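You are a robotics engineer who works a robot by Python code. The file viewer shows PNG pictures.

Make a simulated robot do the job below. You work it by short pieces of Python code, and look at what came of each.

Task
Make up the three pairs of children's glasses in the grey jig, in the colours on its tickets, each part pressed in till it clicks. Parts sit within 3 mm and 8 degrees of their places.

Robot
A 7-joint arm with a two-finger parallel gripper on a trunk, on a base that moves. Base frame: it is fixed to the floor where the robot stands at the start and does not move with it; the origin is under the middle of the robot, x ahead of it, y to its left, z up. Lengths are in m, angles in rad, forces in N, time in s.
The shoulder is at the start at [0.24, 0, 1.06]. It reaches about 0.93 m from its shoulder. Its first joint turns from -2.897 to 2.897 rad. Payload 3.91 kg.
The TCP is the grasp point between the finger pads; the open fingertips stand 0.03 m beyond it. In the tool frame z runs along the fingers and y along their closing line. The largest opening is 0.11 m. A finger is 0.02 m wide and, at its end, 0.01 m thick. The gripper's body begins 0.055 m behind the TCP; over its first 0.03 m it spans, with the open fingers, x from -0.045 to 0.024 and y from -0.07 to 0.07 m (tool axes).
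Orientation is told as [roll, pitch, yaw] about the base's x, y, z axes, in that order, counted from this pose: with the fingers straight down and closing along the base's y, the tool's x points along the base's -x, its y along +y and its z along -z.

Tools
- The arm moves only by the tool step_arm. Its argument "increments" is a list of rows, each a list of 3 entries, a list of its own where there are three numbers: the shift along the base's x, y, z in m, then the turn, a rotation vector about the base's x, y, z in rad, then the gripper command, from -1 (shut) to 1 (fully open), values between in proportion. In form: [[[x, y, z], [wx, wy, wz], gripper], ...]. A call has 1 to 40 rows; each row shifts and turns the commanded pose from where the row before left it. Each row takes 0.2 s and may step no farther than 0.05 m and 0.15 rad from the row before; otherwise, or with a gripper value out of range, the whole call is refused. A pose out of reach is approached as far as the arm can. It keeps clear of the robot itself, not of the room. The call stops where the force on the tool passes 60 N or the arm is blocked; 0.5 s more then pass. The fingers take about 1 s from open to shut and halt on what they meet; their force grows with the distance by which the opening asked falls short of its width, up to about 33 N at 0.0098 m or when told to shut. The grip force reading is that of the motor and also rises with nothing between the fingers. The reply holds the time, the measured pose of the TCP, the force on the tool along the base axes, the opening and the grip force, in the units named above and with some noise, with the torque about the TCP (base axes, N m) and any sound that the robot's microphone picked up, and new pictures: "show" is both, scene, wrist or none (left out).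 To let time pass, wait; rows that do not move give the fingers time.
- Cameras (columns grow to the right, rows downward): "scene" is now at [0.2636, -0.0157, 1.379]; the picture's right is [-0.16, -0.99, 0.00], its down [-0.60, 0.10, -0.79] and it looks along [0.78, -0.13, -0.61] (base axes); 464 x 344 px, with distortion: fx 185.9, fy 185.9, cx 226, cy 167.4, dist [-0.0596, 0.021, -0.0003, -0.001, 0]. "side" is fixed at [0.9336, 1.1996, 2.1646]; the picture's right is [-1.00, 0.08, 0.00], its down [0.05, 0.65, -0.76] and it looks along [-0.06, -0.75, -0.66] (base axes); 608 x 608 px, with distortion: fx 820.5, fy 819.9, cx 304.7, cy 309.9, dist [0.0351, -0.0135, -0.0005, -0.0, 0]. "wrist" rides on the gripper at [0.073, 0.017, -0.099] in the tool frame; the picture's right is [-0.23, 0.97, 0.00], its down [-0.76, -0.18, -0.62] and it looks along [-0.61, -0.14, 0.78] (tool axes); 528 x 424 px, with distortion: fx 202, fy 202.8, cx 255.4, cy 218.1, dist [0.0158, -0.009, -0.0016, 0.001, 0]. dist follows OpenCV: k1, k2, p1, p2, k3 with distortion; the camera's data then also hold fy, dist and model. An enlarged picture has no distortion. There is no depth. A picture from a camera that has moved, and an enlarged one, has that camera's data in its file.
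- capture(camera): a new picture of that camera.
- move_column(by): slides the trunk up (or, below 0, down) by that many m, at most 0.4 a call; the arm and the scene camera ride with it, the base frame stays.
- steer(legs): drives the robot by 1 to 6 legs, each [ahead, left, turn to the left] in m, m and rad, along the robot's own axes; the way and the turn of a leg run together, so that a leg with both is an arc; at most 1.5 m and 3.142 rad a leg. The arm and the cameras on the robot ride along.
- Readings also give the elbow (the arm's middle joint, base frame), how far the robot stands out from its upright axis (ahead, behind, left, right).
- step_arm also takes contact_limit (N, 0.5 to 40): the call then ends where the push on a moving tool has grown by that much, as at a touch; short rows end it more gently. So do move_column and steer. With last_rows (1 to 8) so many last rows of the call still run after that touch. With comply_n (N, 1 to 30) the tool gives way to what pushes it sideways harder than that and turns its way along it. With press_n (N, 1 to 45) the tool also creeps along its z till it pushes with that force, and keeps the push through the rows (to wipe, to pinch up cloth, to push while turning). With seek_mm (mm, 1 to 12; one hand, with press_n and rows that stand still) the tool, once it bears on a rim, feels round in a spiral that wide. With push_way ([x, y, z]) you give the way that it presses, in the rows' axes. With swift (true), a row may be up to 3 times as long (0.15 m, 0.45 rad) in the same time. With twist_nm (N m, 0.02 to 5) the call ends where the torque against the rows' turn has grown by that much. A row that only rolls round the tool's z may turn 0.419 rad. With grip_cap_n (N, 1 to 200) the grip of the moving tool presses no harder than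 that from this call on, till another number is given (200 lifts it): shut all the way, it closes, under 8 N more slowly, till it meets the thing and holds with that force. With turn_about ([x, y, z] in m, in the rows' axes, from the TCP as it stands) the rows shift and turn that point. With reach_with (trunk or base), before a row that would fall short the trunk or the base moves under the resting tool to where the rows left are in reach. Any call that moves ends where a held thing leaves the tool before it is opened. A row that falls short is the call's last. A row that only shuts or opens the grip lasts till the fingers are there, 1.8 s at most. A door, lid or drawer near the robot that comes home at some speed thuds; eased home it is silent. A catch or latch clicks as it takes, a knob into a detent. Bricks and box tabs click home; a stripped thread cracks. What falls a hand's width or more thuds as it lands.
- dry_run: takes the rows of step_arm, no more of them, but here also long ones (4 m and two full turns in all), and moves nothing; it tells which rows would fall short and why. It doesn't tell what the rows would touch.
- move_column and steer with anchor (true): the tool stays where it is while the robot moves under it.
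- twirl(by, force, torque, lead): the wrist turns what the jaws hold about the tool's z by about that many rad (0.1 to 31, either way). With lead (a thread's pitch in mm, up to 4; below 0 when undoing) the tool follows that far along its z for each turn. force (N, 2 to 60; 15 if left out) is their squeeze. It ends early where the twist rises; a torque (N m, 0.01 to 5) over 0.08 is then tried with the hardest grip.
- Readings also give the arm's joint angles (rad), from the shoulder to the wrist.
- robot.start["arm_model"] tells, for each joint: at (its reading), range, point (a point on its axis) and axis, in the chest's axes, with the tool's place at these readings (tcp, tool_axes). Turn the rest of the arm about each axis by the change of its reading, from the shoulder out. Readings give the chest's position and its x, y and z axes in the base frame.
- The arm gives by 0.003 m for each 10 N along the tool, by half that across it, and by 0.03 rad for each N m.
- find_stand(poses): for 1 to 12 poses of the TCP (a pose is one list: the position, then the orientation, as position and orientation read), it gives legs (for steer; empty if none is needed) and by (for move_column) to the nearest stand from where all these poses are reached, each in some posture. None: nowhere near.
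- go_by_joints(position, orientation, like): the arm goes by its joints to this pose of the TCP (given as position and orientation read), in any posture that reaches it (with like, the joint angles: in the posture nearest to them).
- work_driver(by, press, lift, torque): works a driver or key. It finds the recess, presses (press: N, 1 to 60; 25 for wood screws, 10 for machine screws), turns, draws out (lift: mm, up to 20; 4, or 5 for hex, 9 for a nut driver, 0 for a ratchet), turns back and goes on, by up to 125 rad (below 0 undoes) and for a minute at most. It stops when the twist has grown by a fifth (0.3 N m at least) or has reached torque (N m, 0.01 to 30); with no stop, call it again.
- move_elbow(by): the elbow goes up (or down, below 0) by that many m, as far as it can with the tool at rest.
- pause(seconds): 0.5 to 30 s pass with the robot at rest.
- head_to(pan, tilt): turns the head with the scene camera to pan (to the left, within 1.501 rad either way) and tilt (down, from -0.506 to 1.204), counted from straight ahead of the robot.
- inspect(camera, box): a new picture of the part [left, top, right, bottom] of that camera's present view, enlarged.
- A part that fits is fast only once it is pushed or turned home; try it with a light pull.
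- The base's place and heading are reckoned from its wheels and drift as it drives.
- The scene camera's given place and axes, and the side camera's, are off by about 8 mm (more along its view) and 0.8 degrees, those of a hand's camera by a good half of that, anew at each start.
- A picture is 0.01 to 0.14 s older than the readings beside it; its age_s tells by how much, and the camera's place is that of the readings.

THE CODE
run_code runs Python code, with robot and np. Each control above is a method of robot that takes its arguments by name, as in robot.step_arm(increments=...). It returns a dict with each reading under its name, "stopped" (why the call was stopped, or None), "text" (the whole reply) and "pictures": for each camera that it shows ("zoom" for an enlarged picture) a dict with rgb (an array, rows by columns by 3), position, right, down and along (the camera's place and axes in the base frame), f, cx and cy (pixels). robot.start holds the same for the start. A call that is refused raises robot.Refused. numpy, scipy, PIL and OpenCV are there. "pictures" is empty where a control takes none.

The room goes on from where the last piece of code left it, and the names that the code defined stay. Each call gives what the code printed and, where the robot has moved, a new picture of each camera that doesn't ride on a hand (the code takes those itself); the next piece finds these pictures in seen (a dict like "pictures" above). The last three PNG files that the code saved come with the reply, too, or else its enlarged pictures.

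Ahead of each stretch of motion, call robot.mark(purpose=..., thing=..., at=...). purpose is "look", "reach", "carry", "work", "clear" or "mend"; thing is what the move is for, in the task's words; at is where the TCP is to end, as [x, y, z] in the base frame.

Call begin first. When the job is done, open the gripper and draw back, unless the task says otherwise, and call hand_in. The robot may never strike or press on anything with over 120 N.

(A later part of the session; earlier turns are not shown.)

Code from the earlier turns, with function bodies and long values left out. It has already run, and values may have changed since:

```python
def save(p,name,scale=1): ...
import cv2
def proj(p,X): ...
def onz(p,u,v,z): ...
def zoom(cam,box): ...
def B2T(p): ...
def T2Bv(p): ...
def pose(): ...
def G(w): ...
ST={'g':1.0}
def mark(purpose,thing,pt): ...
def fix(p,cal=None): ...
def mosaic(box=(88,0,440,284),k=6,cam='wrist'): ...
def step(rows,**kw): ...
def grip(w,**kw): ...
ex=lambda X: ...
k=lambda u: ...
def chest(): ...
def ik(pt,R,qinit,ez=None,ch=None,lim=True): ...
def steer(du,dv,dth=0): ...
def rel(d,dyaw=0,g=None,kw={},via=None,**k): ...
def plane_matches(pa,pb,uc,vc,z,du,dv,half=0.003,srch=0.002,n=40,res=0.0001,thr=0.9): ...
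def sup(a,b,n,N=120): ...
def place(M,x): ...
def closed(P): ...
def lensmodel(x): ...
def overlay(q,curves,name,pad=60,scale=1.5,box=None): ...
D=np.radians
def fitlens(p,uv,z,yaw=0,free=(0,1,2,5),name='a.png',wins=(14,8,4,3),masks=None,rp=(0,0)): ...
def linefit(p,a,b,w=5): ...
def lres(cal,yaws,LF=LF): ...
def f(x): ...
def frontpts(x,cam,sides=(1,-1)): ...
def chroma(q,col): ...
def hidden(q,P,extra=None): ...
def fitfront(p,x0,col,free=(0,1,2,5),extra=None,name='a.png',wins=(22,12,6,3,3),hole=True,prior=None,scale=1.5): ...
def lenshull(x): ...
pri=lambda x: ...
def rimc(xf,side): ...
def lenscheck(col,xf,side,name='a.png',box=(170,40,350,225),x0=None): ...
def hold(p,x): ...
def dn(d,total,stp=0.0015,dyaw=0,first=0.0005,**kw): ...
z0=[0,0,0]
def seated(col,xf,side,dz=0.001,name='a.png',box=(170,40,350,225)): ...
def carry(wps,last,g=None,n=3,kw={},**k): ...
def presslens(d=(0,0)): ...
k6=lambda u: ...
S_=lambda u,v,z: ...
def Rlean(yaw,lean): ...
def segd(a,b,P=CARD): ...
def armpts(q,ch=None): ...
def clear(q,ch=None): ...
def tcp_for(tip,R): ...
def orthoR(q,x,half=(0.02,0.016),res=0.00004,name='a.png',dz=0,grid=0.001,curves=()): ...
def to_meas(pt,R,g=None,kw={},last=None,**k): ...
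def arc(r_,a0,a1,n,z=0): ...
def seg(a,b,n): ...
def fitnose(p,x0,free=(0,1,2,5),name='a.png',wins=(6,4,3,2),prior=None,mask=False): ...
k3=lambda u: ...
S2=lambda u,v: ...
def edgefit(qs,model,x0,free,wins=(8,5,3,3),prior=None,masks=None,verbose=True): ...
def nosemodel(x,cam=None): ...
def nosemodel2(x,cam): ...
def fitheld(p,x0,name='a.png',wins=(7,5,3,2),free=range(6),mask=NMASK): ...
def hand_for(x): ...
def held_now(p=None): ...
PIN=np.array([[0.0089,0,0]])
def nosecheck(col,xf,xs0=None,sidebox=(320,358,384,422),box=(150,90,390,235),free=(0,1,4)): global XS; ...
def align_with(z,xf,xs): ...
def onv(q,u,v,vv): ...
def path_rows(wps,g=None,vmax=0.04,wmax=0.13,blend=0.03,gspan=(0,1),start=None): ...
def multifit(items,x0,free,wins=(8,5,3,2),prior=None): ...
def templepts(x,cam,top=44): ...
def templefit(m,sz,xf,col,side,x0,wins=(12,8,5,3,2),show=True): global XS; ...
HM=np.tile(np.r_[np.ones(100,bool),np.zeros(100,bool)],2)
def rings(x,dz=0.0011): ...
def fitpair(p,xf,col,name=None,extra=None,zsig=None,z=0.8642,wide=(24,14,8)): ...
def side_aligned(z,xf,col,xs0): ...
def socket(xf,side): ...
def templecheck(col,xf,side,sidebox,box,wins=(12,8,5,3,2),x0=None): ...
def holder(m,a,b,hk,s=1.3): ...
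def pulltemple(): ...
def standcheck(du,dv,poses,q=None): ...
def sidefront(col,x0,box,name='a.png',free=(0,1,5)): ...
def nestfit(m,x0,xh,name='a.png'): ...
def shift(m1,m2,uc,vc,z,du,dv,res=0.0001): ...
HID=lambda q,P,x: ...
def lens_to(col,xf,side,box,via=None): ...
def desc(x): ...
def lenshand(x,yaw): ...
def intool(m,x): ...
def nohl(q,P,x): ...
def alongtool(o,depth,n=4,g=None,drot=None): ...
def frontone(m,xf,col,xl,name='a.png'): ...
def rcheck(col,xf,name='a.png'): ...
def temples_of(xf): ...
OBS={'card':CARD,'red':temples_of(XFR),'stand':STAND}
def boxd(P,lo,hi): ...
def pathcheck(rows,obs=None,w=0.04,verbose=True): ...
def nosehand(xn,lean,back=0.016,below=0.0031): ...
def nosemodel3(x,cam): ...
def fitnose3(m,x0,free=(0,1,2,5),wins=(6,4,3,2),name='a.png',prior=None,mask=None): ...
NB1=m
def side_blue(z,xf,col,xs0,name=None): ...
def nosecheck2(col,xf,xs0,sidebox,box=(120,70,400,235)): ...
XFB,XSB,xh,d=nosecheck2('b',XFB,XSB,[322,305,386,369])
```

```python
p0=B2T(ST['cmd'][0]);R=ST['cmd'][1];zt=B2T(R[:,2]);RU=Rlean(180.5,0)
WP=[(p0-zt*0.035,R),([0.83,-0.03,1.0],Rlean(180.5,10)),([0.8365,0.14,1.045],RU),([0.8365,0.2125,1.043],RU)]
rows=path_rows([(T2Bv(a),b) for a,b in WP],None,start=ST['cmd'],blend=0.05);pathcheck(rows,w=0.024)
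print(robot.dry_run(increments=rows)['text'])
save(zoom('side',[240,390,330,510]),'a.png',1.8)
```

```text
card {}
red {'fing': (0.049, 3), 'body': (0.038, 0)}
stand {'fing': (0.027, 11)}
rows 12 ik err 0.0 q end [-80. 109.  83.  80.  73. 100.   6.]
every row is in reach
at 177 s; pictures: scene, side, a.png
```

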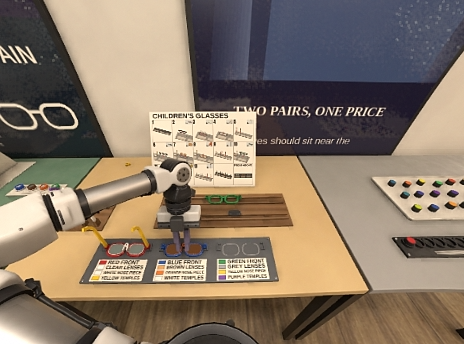

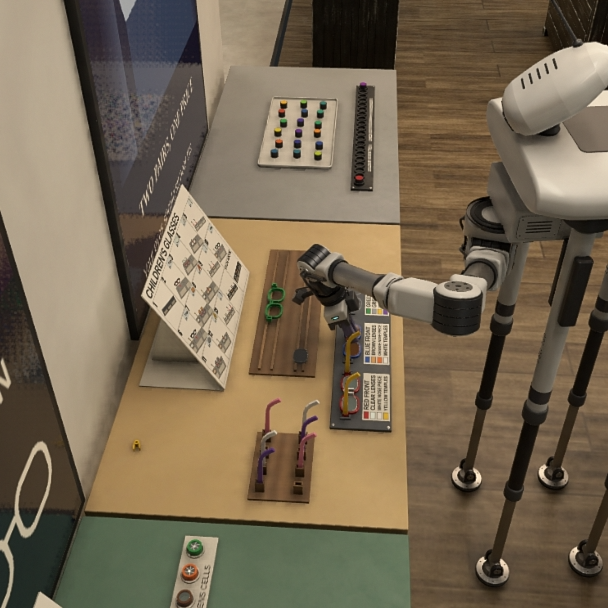

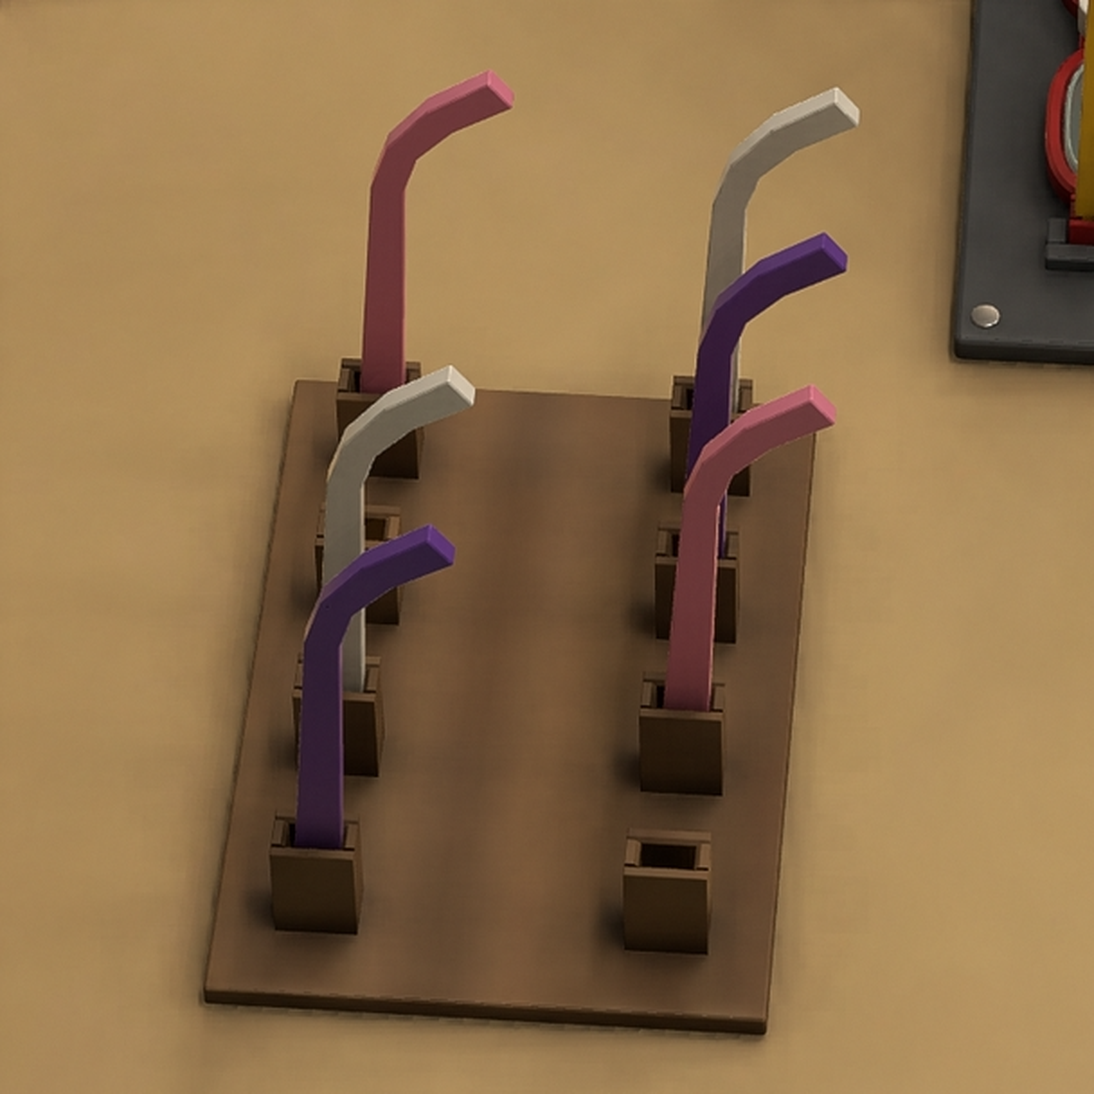

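```python
mark('clear','orange nose piece',p0-zt*0.03)
grip(0.022)
mark('reach','white temple',[0.8365,0.2135,0.95])
WP[-1]=([0.8365,0.2135,1.043],RU)
r=carry(WP,[0,0,-0.008],n=2,blend=0.05)
m=mosaic((210,90,310,230));m['w']=r['grip_width'];TW=m;save(m,'a.png',1.3)
save(zoom('scene',[160,225,237,282]),'b.png',2)
```

```text
TCP(tab) [757.4394 -92.9812 897.9217] rpy [   0.4528  -22.3759 -178.9968] F [-0.4, -0.6, -0.6] M [-0.03, 0.02, 0.0] w 0.0219 ff 0.1 t 177.5 STOP: None
  >> mean force: [-0.15, 0.04, 0.47]
  >> joints allow a turn about the tool's z of: [3.84, -2.269]
   meas-cmd [ 1.6866  1.1469 -1.0122] [ 0.0251 -0.3352 -0.1215]
TCP(tab) [ 837.3471  215.0931 1032.8607] rpy [   0.0732    0.1711 -179.4017] F [0.7, -0.7, -0.2] M [0.01, -0.02, 0.01] w 0.0219 ff 0.0 t 180.6 STOP: None
  >> joints allow a turn about the tool's z of: [2.793, -1.745]
   meas-cmd [ 0.8471  1.5931 -2.1393] [-0.0716 -0.1718  0.0982]
at 181 s; pictures: scene, side, a.png, b.png
```

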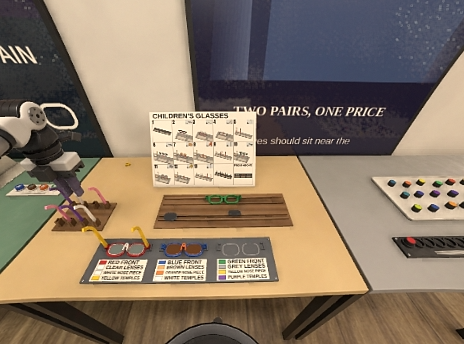

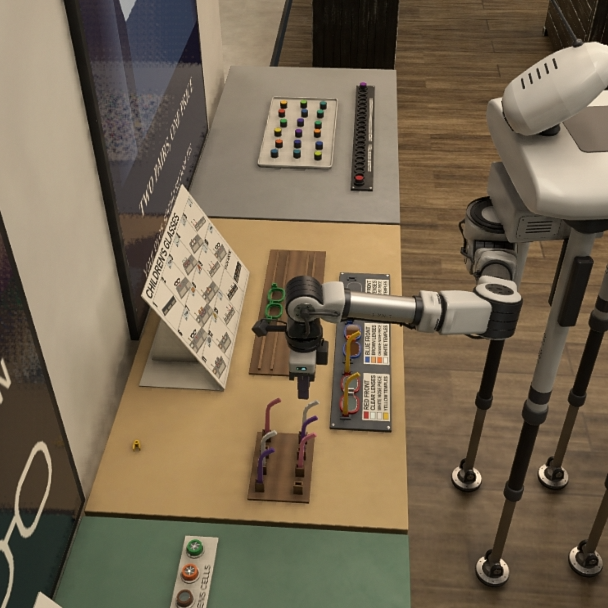

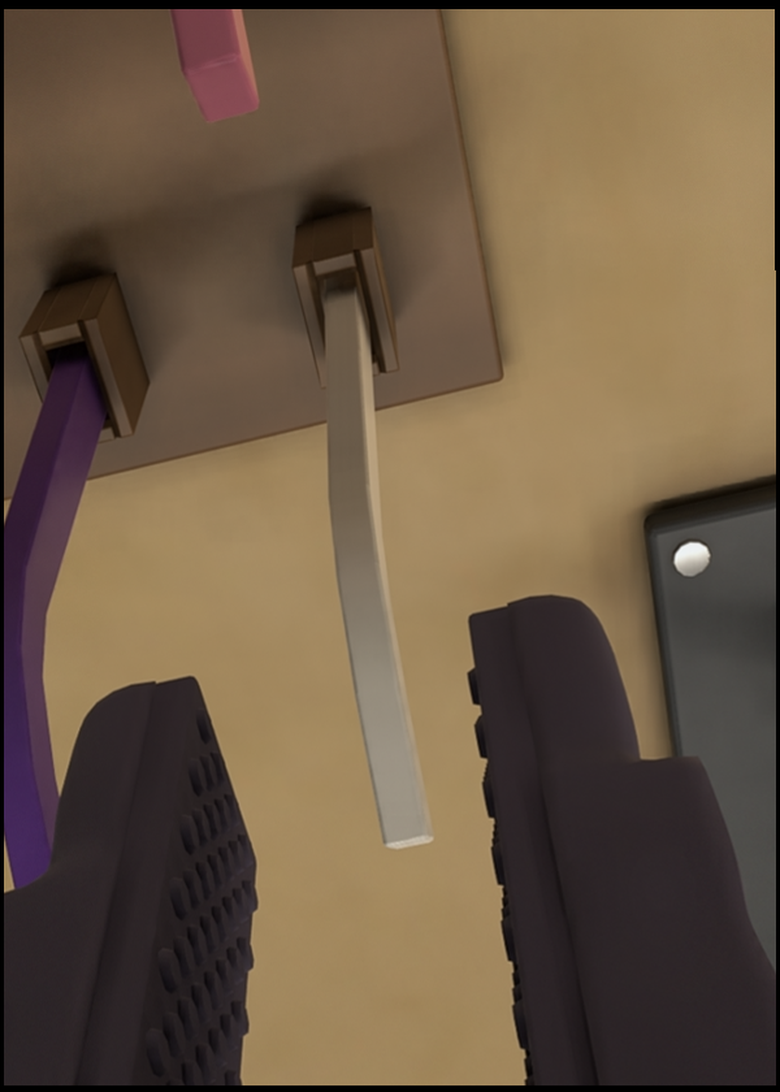

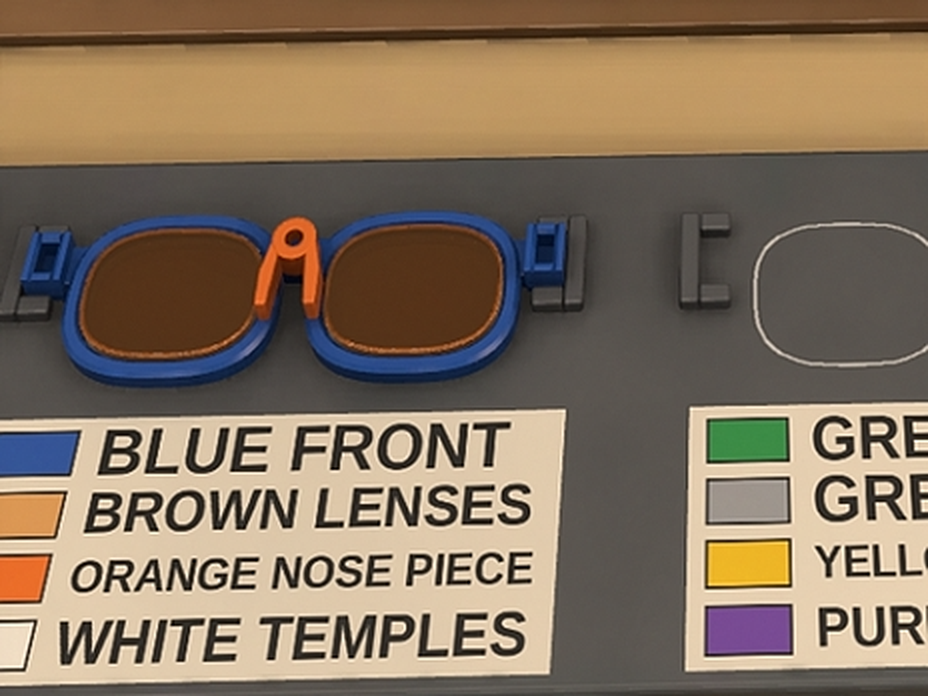

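```python
c,k_=holder(TW,(293,266),(375,248),(408,842))
```

```text
holder [841.0356 214.6667 884.5   ] width 11.834101798390321 hook [817.2934 214.0883 988.    ]
at 181 s; pictures: none, as the robot has not moved
```

```python
r=to_meas([c[0]-0.004,c[1]-0.0002,0.95],None,G(0.018),last=[0,0,-0.012],kw=dict())
save(mosaic((210,90,310,230)),'a.png',1.0)
```

```text
TCP(tab) [837.5639 213.1504 950.7492] rpy [   0.0817    0.1782 -179.4531] F [0.5, -0.2, -0.6] M [0.0, 0.0, 0.02] w 0.0175 ff 0.0 t 182.1 STOP: None
  >> joints allow a turn about the tool's z of: [2.793, -3.142]
   meas-cmd [ 1.3754  0.2767 -1.3901] [-0.0801 -0.1789  0.0468]
at 182 s; pictures: scene, side, a.png
```

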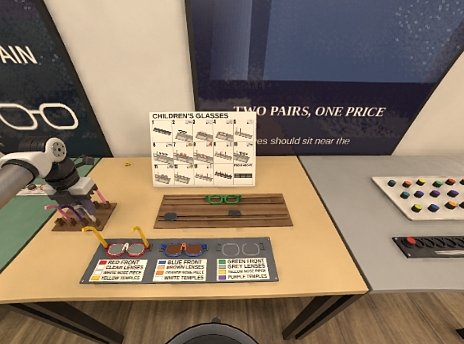

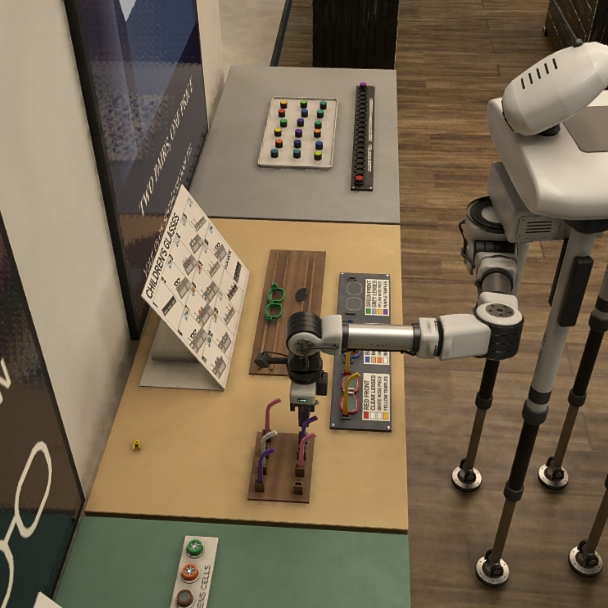

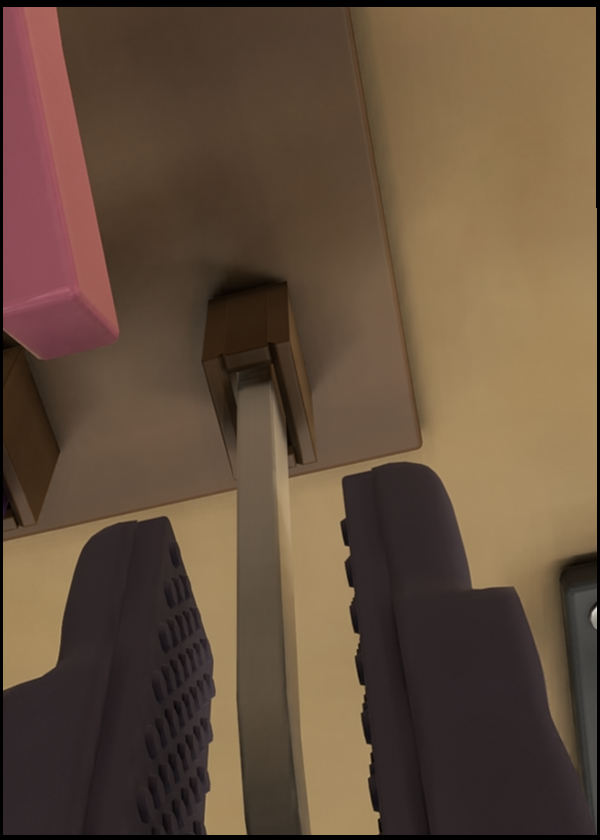

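```python
SCB=zoom('scene',[150,222,227,279]);uv=proj(SCB,T2Bv(np.array([XFB[0],XFB[1],0.8642])))[0];print(uv,SCB['rgb'].shape,B2T(SCB['position']))
ch=chroma(SCB,'b')['rgb'][...,0]>70;ch[int(SCB['rgb'].shape[0]*0.58):]=0;ys,xs_=np.nonzero(ch);print(xs_.mean(),ys.mean())
c0_=B2T(onz(SCB,xs_.mean(),ys.mean(),0.8642));print(c0_)
sc,XCB=side_blue(SCB,XFB,'b',np.r_[c0_[0]-0.001,c0_[1],0.8642,0,0,D(0.5)],'a.png')
r=pulltemple()
```

```text
[206.7901 171.0637] (348, 464, 3) [ 0.4757 -0.2127  1.3754]
209.09520958083831 160.49021956087824
[ 0.7549 -0.0947  0.8642]
edges [155] med 0.63 x [754.0281 -93.2598 864.2   ] [0.  0.  0.5] []
edges [153, 3] med 0.51 x [754.0096 -93.3135 864.2   ] [0.     0.     0.4921] []
TCP(tab) [837.5535 213.1878 950.8629] rpy [   0.0571    0.1731 -179.4492] F [-0.7, 0.0, 0.1] M [0.02, 0.02, -0.03] w 0.0045 ff 33.0 t 182.9 STOP: None
  >> mean force: [-0.06, 0.0, -0.27]
  >> joints allow a turn about the tool's z of: [2.793, -3.142]
   meas-cmd [ 1.365   0.3141 -1.2764] [-0.0555 -0.1736  0.0507]
TCP(tab) [837.2269 213.565  979.9437] rpy [   0.0313    0.1155 -179.5007] F [0.7, 0.3, -0.8] M [0.0, 0.0, 0.0] w 0.0045 ff 33.0 t 184.5 STOP: None
  >> joints allow a turn about the tool's z of: [2.793, -2.793]
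   meas-cmd [ 1.0384  0.6913 -2.1956] [-0.0303 -0.1158 -0.0007]
at 184 s; pictures: scene, side, a.png
```

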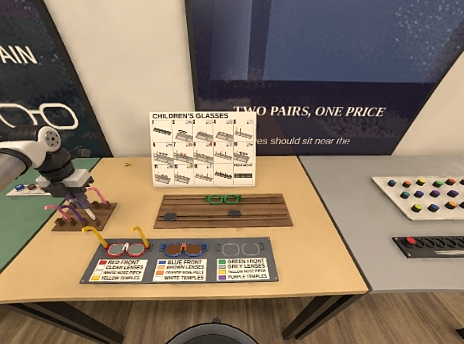

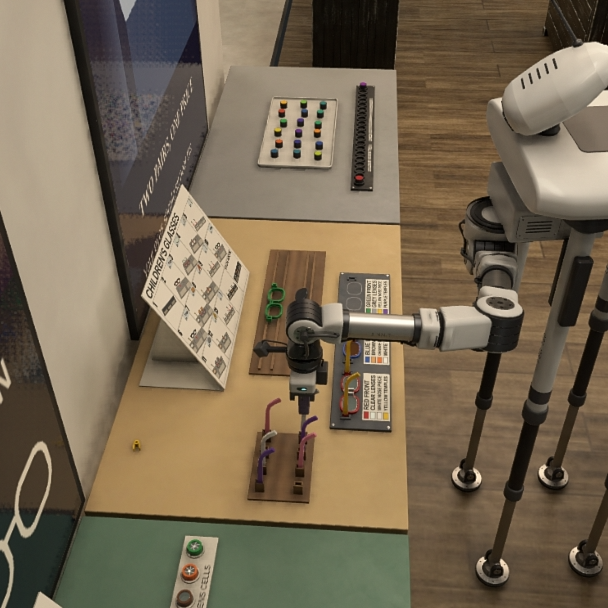

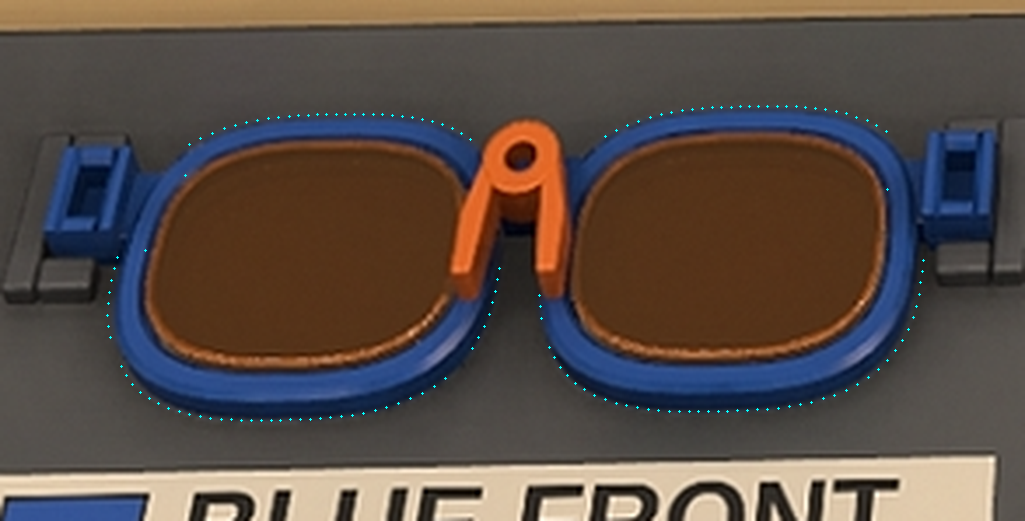

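```python
sk=socket(XFB,1);pt,Rt_=hand_for(np.r_[sk+[0,0,0.007],0,0,XFB[5]]);p0=B2T(ST['cmd'][0])
WP=[(p0+[0,-0.012,0.008],ST['cmd'][1]),([0.835,0.12,0.992],ST['cmd'][1]),([0.825,pt[1],0.988],Rt_),(pt+[0.004,0,0.016],Rt_),(pt+[0,0,0.008],Rt_)]
rows=path_rows([(T2Bv(a),b) for a,b in WP],None,start=ST['cmd'],blend=0.03);pathcheck(rows,w=0.005)
mark('carry','white temple',pt-[0,0,0.013])
r=carry(WP,[0,0,-0.008],blend=0.03)
m=mosaic((200,90,400,230));m['w']=r['grip_width'];TB1=m;save(m,'a.png',1.2)
SC1=zoom('scene',[140,205,217,262]);save(SC1,'b.png',2.5);SS1=zoom('side',[322,305,386,369]);save(SS1,'c.png',1.6)
```

```text
card {}
red {'fing': (0.028, 8), 'body': (0.039, 9), 'wrist': (0.059, 9)}
stand {'fing': (0.0, 0), 'body': (0.052, 0)}
rows 10 ik err 0.0 q end [-87. 109.  77. 128.  66.  90. -34.]
TCP(tab) [758.1974 -33.0301 968.1977] rpy [   0.112    -2.3904 -179.3888] F [-0.2, 0.1, 0.9] M [-0.03, 0.0, -0.02] w 0.0045 ff 33.2 t 187.4 STOP: None
  >> joints allow a turn about the tool's z of: [3.665, -0.524]
   meas-cmd [ 1.5788 -0.4872 -0.9281] [-0.0894 -0.2631  0.185 ]
at 187 s; pictures: scene, side, a.png, b.png, c.png
```

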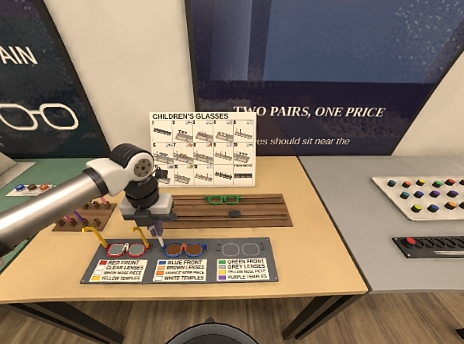

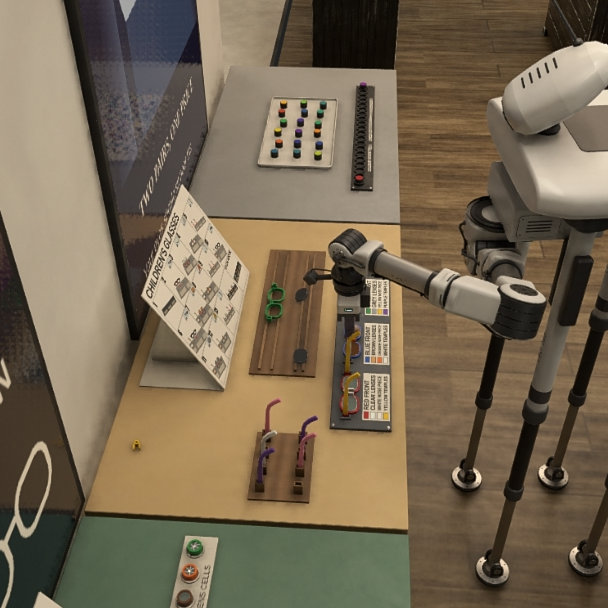

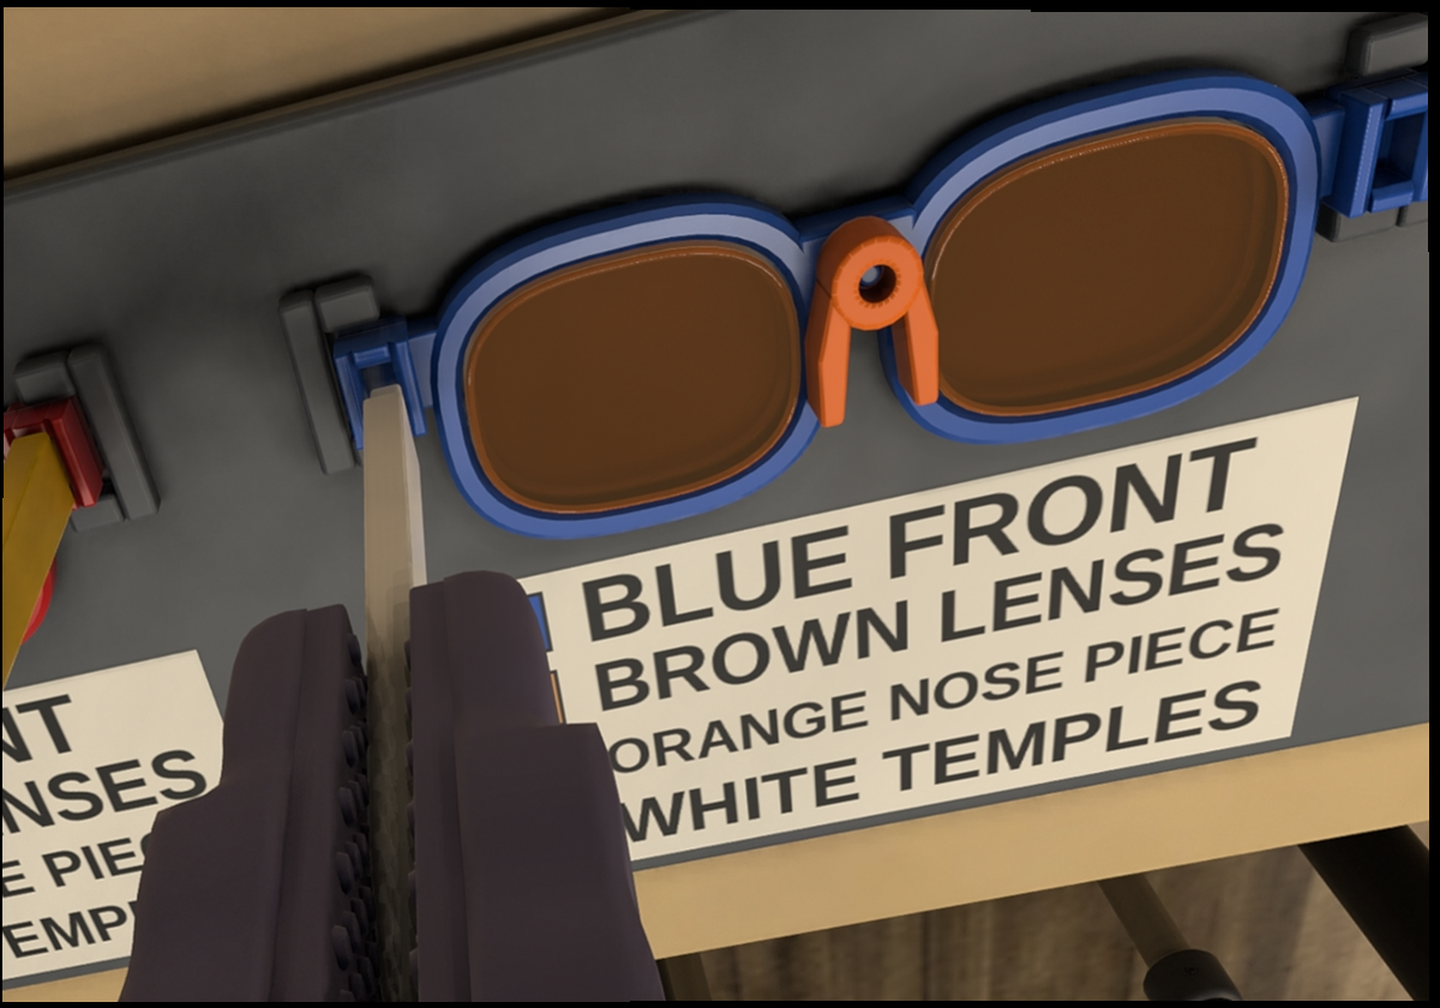

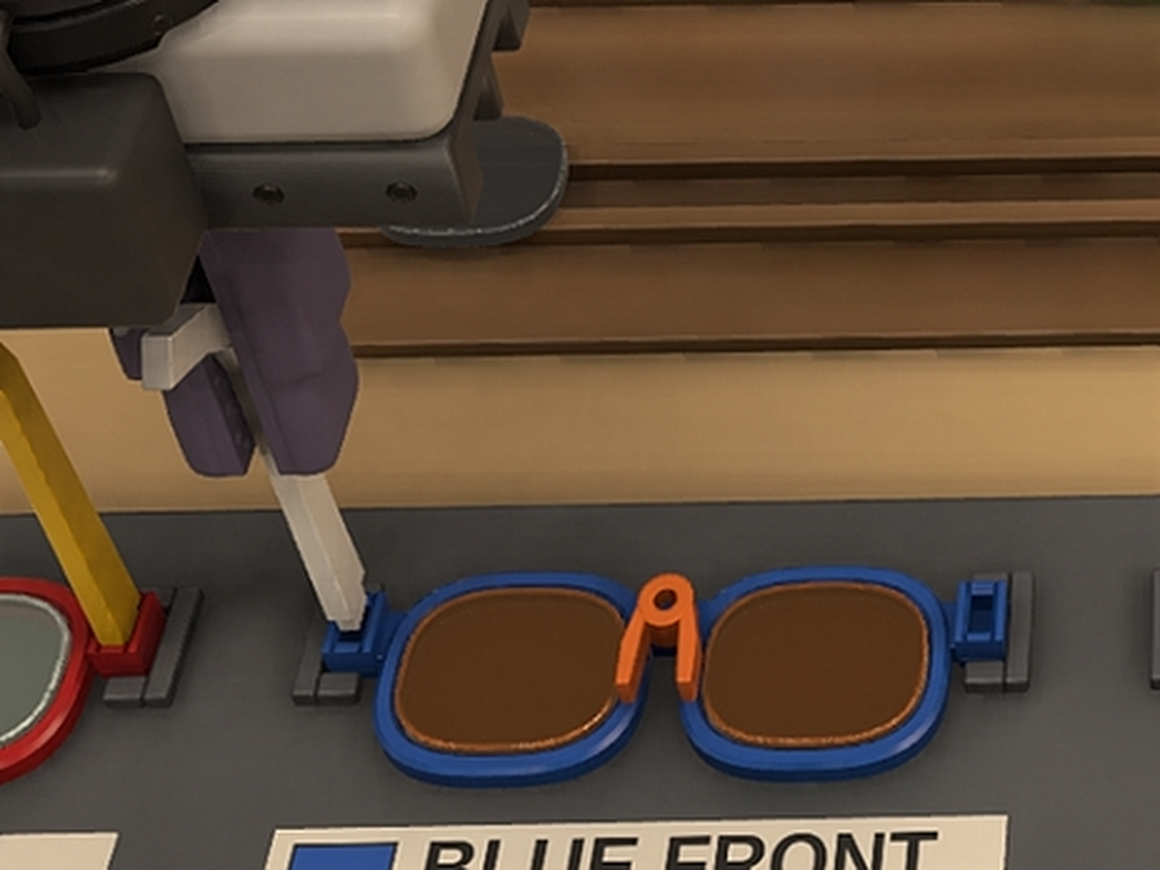

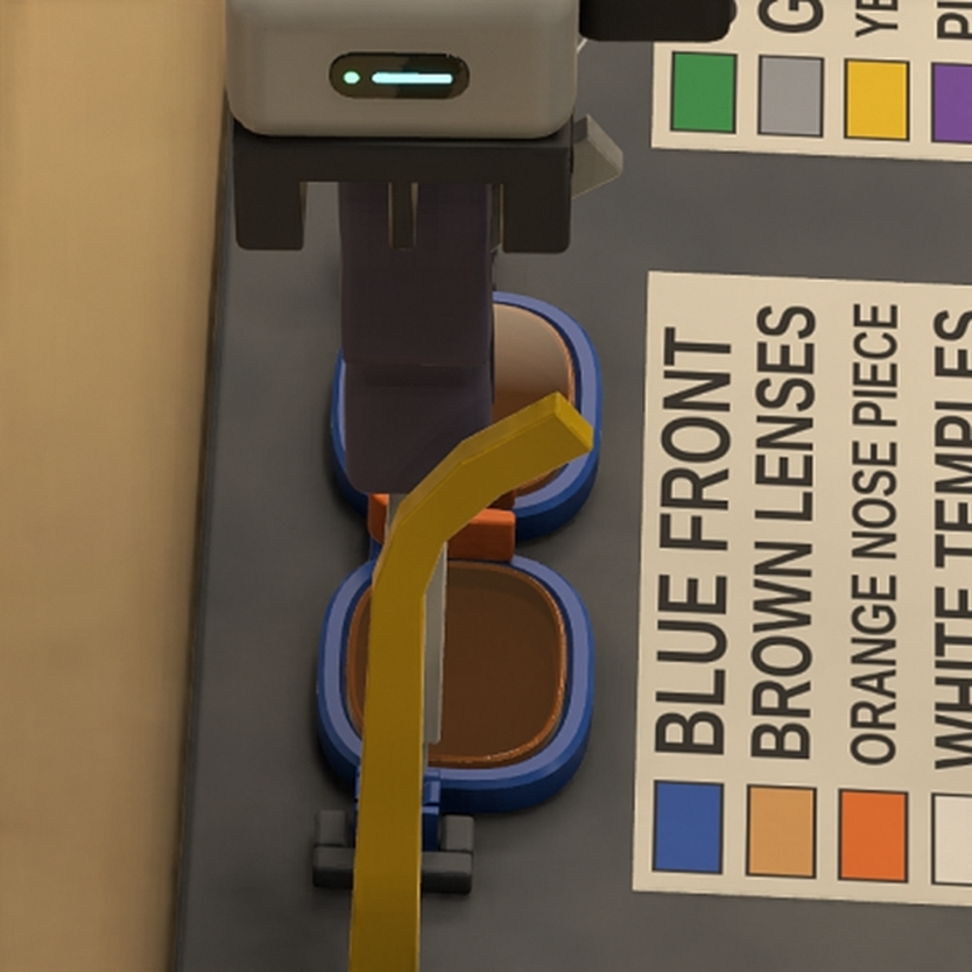

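```python
def occl(z,kind):
    a=z['rgb'].astype(np.float32)
    if kind=='yellow': m=(a[...,0]>a[...,2]*3)&(a[...,1]>a[...,0]*0.6)&(a[...,0]>70)|((a[...,0]>a[...,2]*1.9)&(a[...,1]>a[...,0]*0.68)&(a[...,0]>130))
    else: m=np.zeros(a.shape[:2],bool)
    m=cv2.dilate(m.astype(np.uint8),np.ones((5,5),np.uint8))>0
    def mk(P):
        uv=np.clip(proj(z,T2Bv(P)).astype(int),0,[a.shape[1]-1,a.shape[0]-1]);return ~m[uv[:,1],uv[:,0]]
    return mk
def scene_aligned(z,xf,col,xc0):
    cam=B2T(z['position']);K=frontpts(xc0,cam)[2]&HM
    it1=(chroma(z,col),lambda x:frontpts(x,cam)[:2],lambda P:K)
    xc=multifit([it1],xc0,[0,1],wins=(10,6,4));xc=multifit([it1],xc,[0,1,5],wins=(3,2));return align_with(z,xf,xc),xc
def templefit3(m,sz,cz,xf,col,side,xs0,xc0,sidemask=None,wins=(8,5,4,3,2),free=(0,1,2,3,4),usescene=False):
    q=fix(m);xf=fitpair(m,xf,col);sa,xs=side_blue(sz,xf,col,xs0);sc,xc=scene_aligned(cz,xf,col,xc0)
    items=[(q,lambda x:templepts(x,B2T(q['position'])),lambda P:~hidden(q,P)),(sa,lambda x:templepts(x,B2T(sa['position'])),sidemask(sa) if sidemask else None),(sc,lambda x:templepts(x,B2T(sc['position'])),None)]
    use=items if usescene else items[:2]
    xt=multifit(use,held_now(m),[0,1,2],wins=wins[:2]);xt=multifit(use,xt,list(free),wins=wins[2:])
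    sk=socket(xf,side);rect=place(np.array([[0.0081+a*0.00625,side*0.062+b*0.0048,0.0045] for a in(-1,1) for b in(-1,1)]),xf)
    for it,n_,s_,pd in zip(items,'abc',(2.6,4,5),(70,45,30)):overlay(it[0],[it[1](xt)[0],rect],n_+'.png',pad=pd,scale=s_)
    d=sk-xt[:3];print('socket-tenon',d*1000,'lean',np.degrees(xt[3:5]),'dyaw',np.degrees(xf[5]-xt[5]));return xf,xs,xc,xt,d
XFB,XSB,XCB,xt,d=templefit3(TB1,SS1,SC1,XFB,'b',1,XSB,XCB,sidemask=lambda z:occl(z,'yellow'))
```

```text
edges [151] med 0.46 x [750.9644 -94.2509 864.2   ] [0.     0.     0.4341] []
edges [151] med 0.48 x [750.9634 -94.2488 864.2   ] [0.     0.     0.3811] []
edges [150, 112] med 0.29 x [751.1052 -94.1481 864.4876] [0.     0.     0.4005] []
edges [142] med 0.36 x [735.8444 -83.9393 856.5   ] [ 0.      0.     -0.3118] []
edges [128, 10] med 0.25 x [735.8512 -83.9192 856.5   ] [ 0.      0.     -0.2062] []
edges [155] med 0.57 x [754.1995 -93.3507 864.2   ] [0.     0.     0.4921] []
edges [154] med 0.59 x [754.2141 -93.3509 864.2   ] [0.     0.     0.5623] []
edges [53, 21] med 0.14 x [757.8657 -33.1767 873.0934] [-0.0918 -0.2622  0.6194] []
edges [53, 16] med 0.22 x [757.8103 -33.1302 872.9963] [ 0.0118 -0.1848  0.6194] []
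socket-tenon [ 0.9628  0.8372 -4.1086] lean [ 0.0118 -0.1848] dyaw -0.2188790023916614
at 187 s; pictures: a.png, b.png, c.png
```

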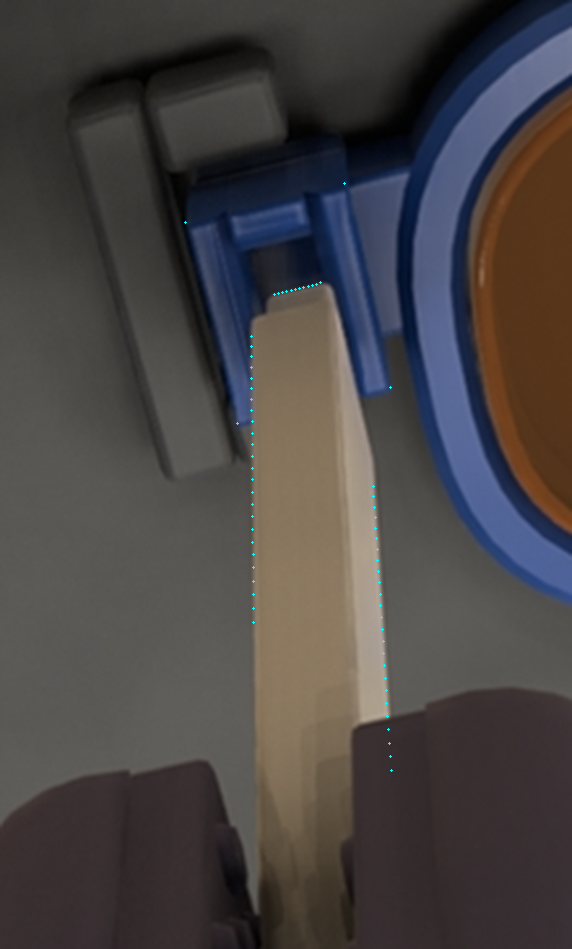

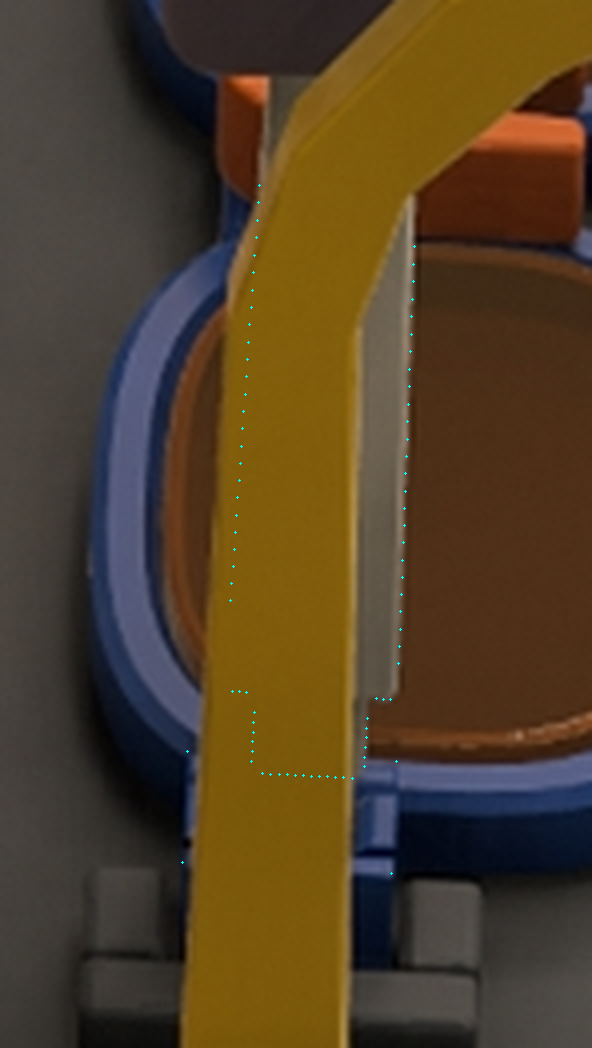

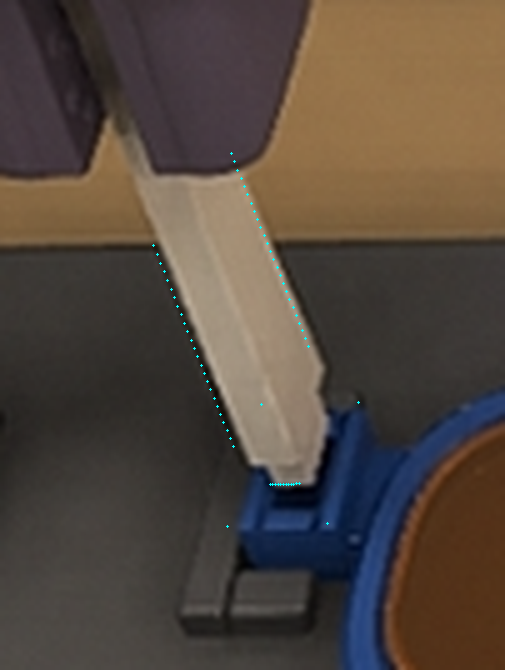

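```python
hold(TB1,xt)
def tcheck(col,xf,side,xs0,sidebox,box,sidemask=None,wins=(8,5,4,3,2),free=(0,1,2,3,4)):
    m=mosaic(box);m['w']=ST['r']['grip_width'];q=fix(m);xf=fitpair(m,xf,col);sa,xs=side_blue(zoom('side',sidebox),xf,col,xs0)
    items=[(q,lambda x:templepts(x,B2T(q['position'])),lambda P:~hidden(q,P)),(sa,lambda x:templepts(x,B2T(sa['position'])),sidemask(sa) if sidemask else None)]
    xt=multifit(items,held_now(m),[0,1,2],wins=wins[:2]);xt=multifit(items,xt,list(free),wins=wins[2:])
    sk=socket(xf,side);rect=place(np.array([[0.0081+a*0.00625,side*0.062+b*0.0048,0.0045] for a in(-1,1) for b in(-1,1)]),xf)
    for it,n_,s_,pd in zip(items,'ab',(2.4,3.5),(70,45)):overlay(it[0],[it[1](xt)[0],rect],n_+'.png',pad=pd,scale=s_)
    d=sk-xt[:3];print('socket-tenon',d*1000,'lean',np.degrees(xt[3:5]),'dyaw',np.degrees(xf[5]-xt[5]));hold(m,xt);return xf,xs,xt,d
r=dn(d[:2],0.0021,stp=0.0012,first=0.0008)
XFB,XSB,xt,d=tcheck('b',XFB,1,XSB,[322,305,386,369],(200,90,400,230),lambda z:occl(z,'yellow'),wins=(5,4,3,3,2))
```

```text
TCP(tab) [759.1925 -32.4656 964.9999] rpy [   0.1768   -2.4062 -179.4059] F [0.2, -0.2, 0.5] M [-0.01, -0.01, -0.02] w 0.0045 ff 32.6 t 188.3 STOP: None
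  >> joints allow a turn about the tool's z of: [3.665, -0.524]
   meas-cmd [ 1.6111 -0.7599 -2.0259] [-0.1542 -0.2478  0.1708]
edges [149] med 0.48 x [751.5216 -94.4523 864.2   ] [0.     0.     0.4005] []
edges [149] med 0.42 x [751.5363 -94.4688 864.2   ] [0.     0.     0.3689] []
edges [148, 112] med 0.27 x [751.2935 -94.5865 863.5254] [0.     0.     0.3592] []
edges [133] med 0.31 x [735.8131 -83.9684 856.5   ] [ 0.      0.     -0.2062] []
edges [118, 11] med 0.27 x [735.8442 -83.9475 856.5   ] [ 0.      0.     -0.2203] []
edges [52, 15] med 0.2 x [758.7482 -32.6689 869.6881] [-0.0529 -0.169   0.6051] []
edges [52, 15] med 0.21 x [758.615  -32.6617 869.3581] [-0.0224  0.1305  0.6051] []
socket-tenon [ 0.3909 -0.0752 -1.4327] lean [-0.0224  0.1305] dyaw -0.24594572248680527
at 188 s; pictures: scene, side, a.png, b.png
```

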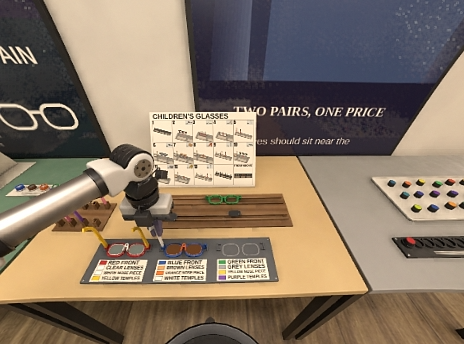

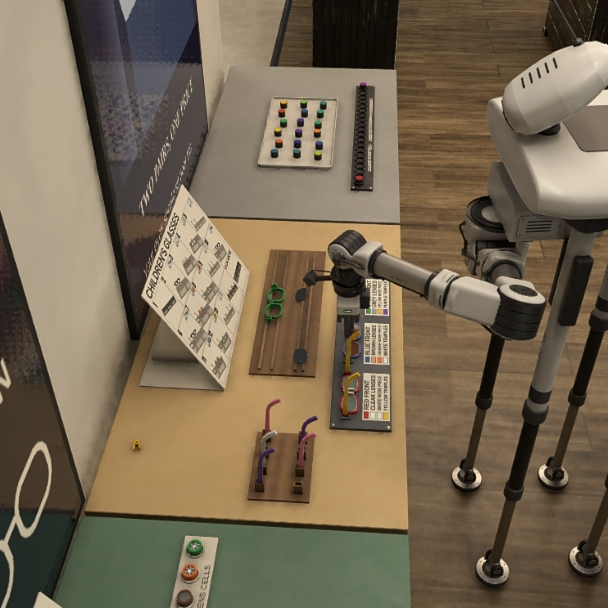

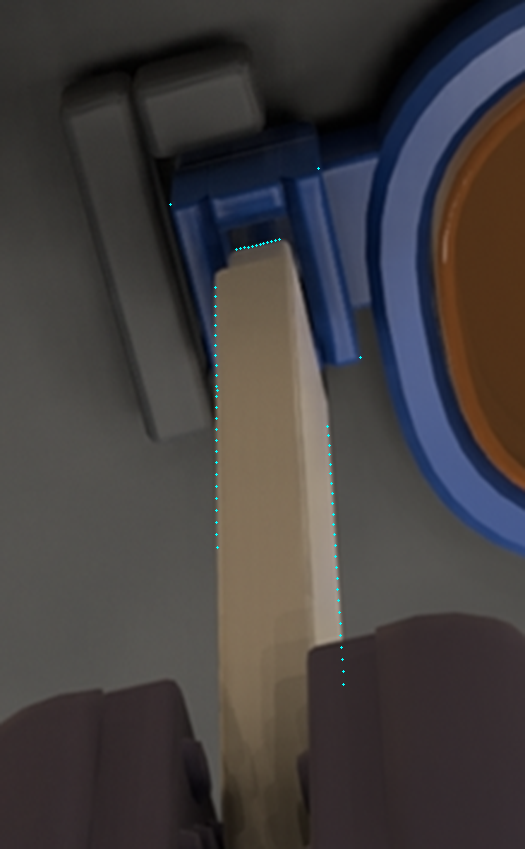

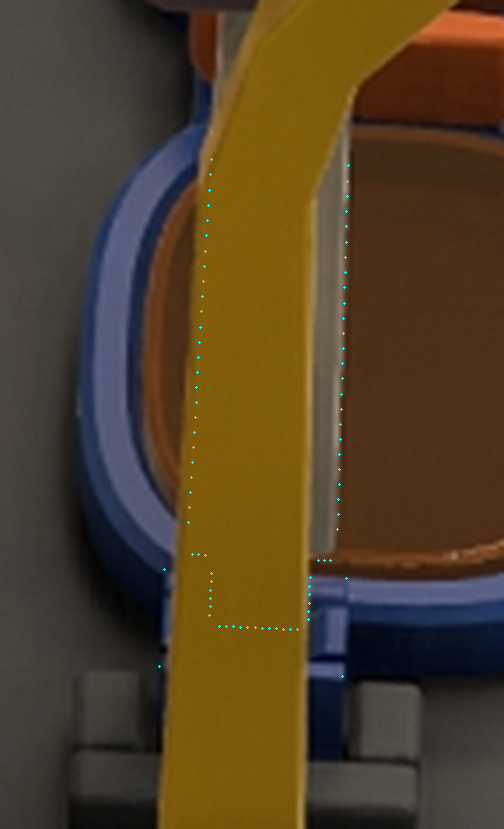

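```python
mark('work','white temple',B2T(pose()[0])+[0,0,-0.008])
r=dn([0.0002,-0.0001],0.0105,stp=.0012,first=.0004,contact_limit=8)
save(zoom('scene',[140,205,217,262]),'b.png',2)
```

```text
TCP(tab) [758.6592 -30.3046 956.2164] rpy [   0.1672   -2.4164 -179.4034] F [-0.2, 1.5, 4.1] M [-0.02, 0.09, 0.03] w 0.0045 ff 33.0 t 190.5 STOP: None
  >> joints allow a turn about the tool's z of: [3.665, -0.698]
  >> heard: snap
   meas-cmd [ 0.8778  1.5011 -0.3094] [-0.1448 -0.2376  0.1729]
at 191 s; pictures: scene, side, b.png
```

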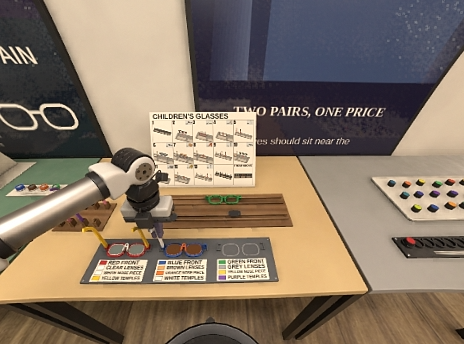

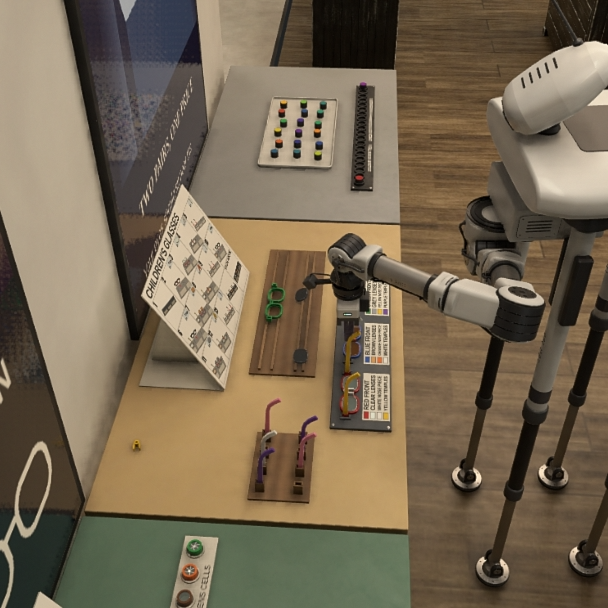

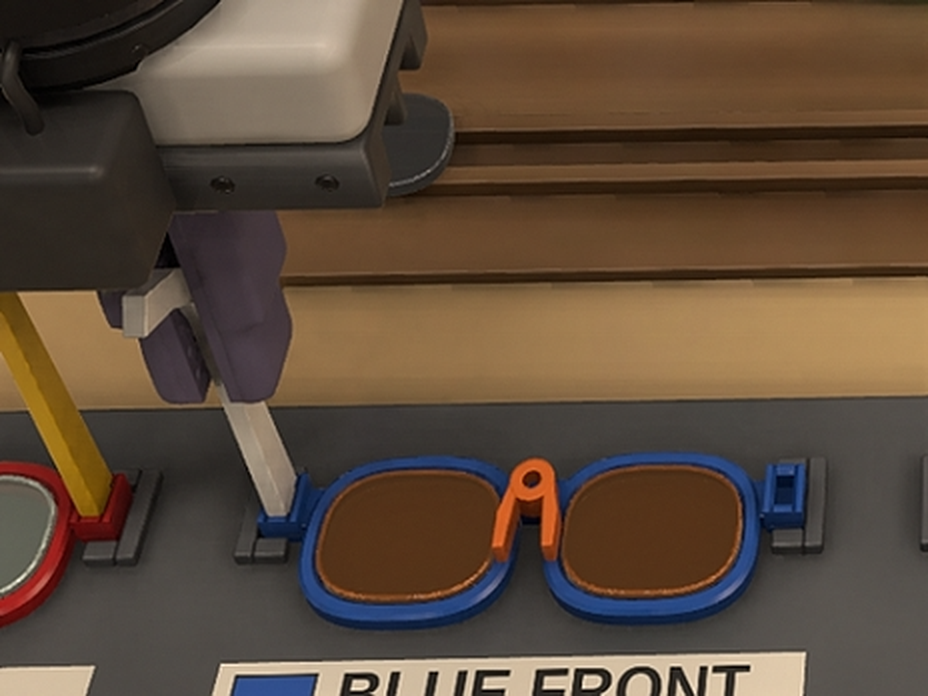

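```python
OBS['blue']=temples_of(XFB)[:18]
def standpts(L): return np.vstack([np.array([[u-0.033*max(0,(z-0.96)/0.033),v,z] for z in np.linspace(0.88,0.993,14)]) for u,v in L])
OBS['stand']=standpts([(0.8405,0.299),(0.8405,0.257),(0.9165,0.342),(0.9165,0.216)])
p0=B2T(ST['cmd'][0]);R=ST['cmd'][1]
WP=[(p0+[0.05,0,0.012],R),([0.87,0.15,1.045],RU),([0.9125,0.2995,1.043],RU)]
W2=WP+[([0.9125,0.2995,0.95],RU),([0.9125,0.2995,1.0],RU),([0.903,0.265,1.105],RU),([0.86,0.17,1.105],RU)]
rows=path_rows([(T2Bv(a),b) for a,b in W2],None,start=ST['cmd'],blend=0.03);pathcheck(rows,w=0.02)
print(robot.dry_run(increments=rows)['text'])
```

```text
card {}
red {'fing': (0.02, 0), 'body': (0.031, 0), 'wrist': (0.051, 0)}
stand {'fing': (0.014, 12), 'body': (0.038, 12), 'wrist': (0.055, 12)}
blue {'fing': (0.001, 0), 'body': (0.024, 0), 'wrist': (0.041, 0)}
rows 21 ik err 0.0 q end [-75. 113.  79.  77.  69. 105.   2.]
every row is in reach
at 191 s; pictures: scene, side
```

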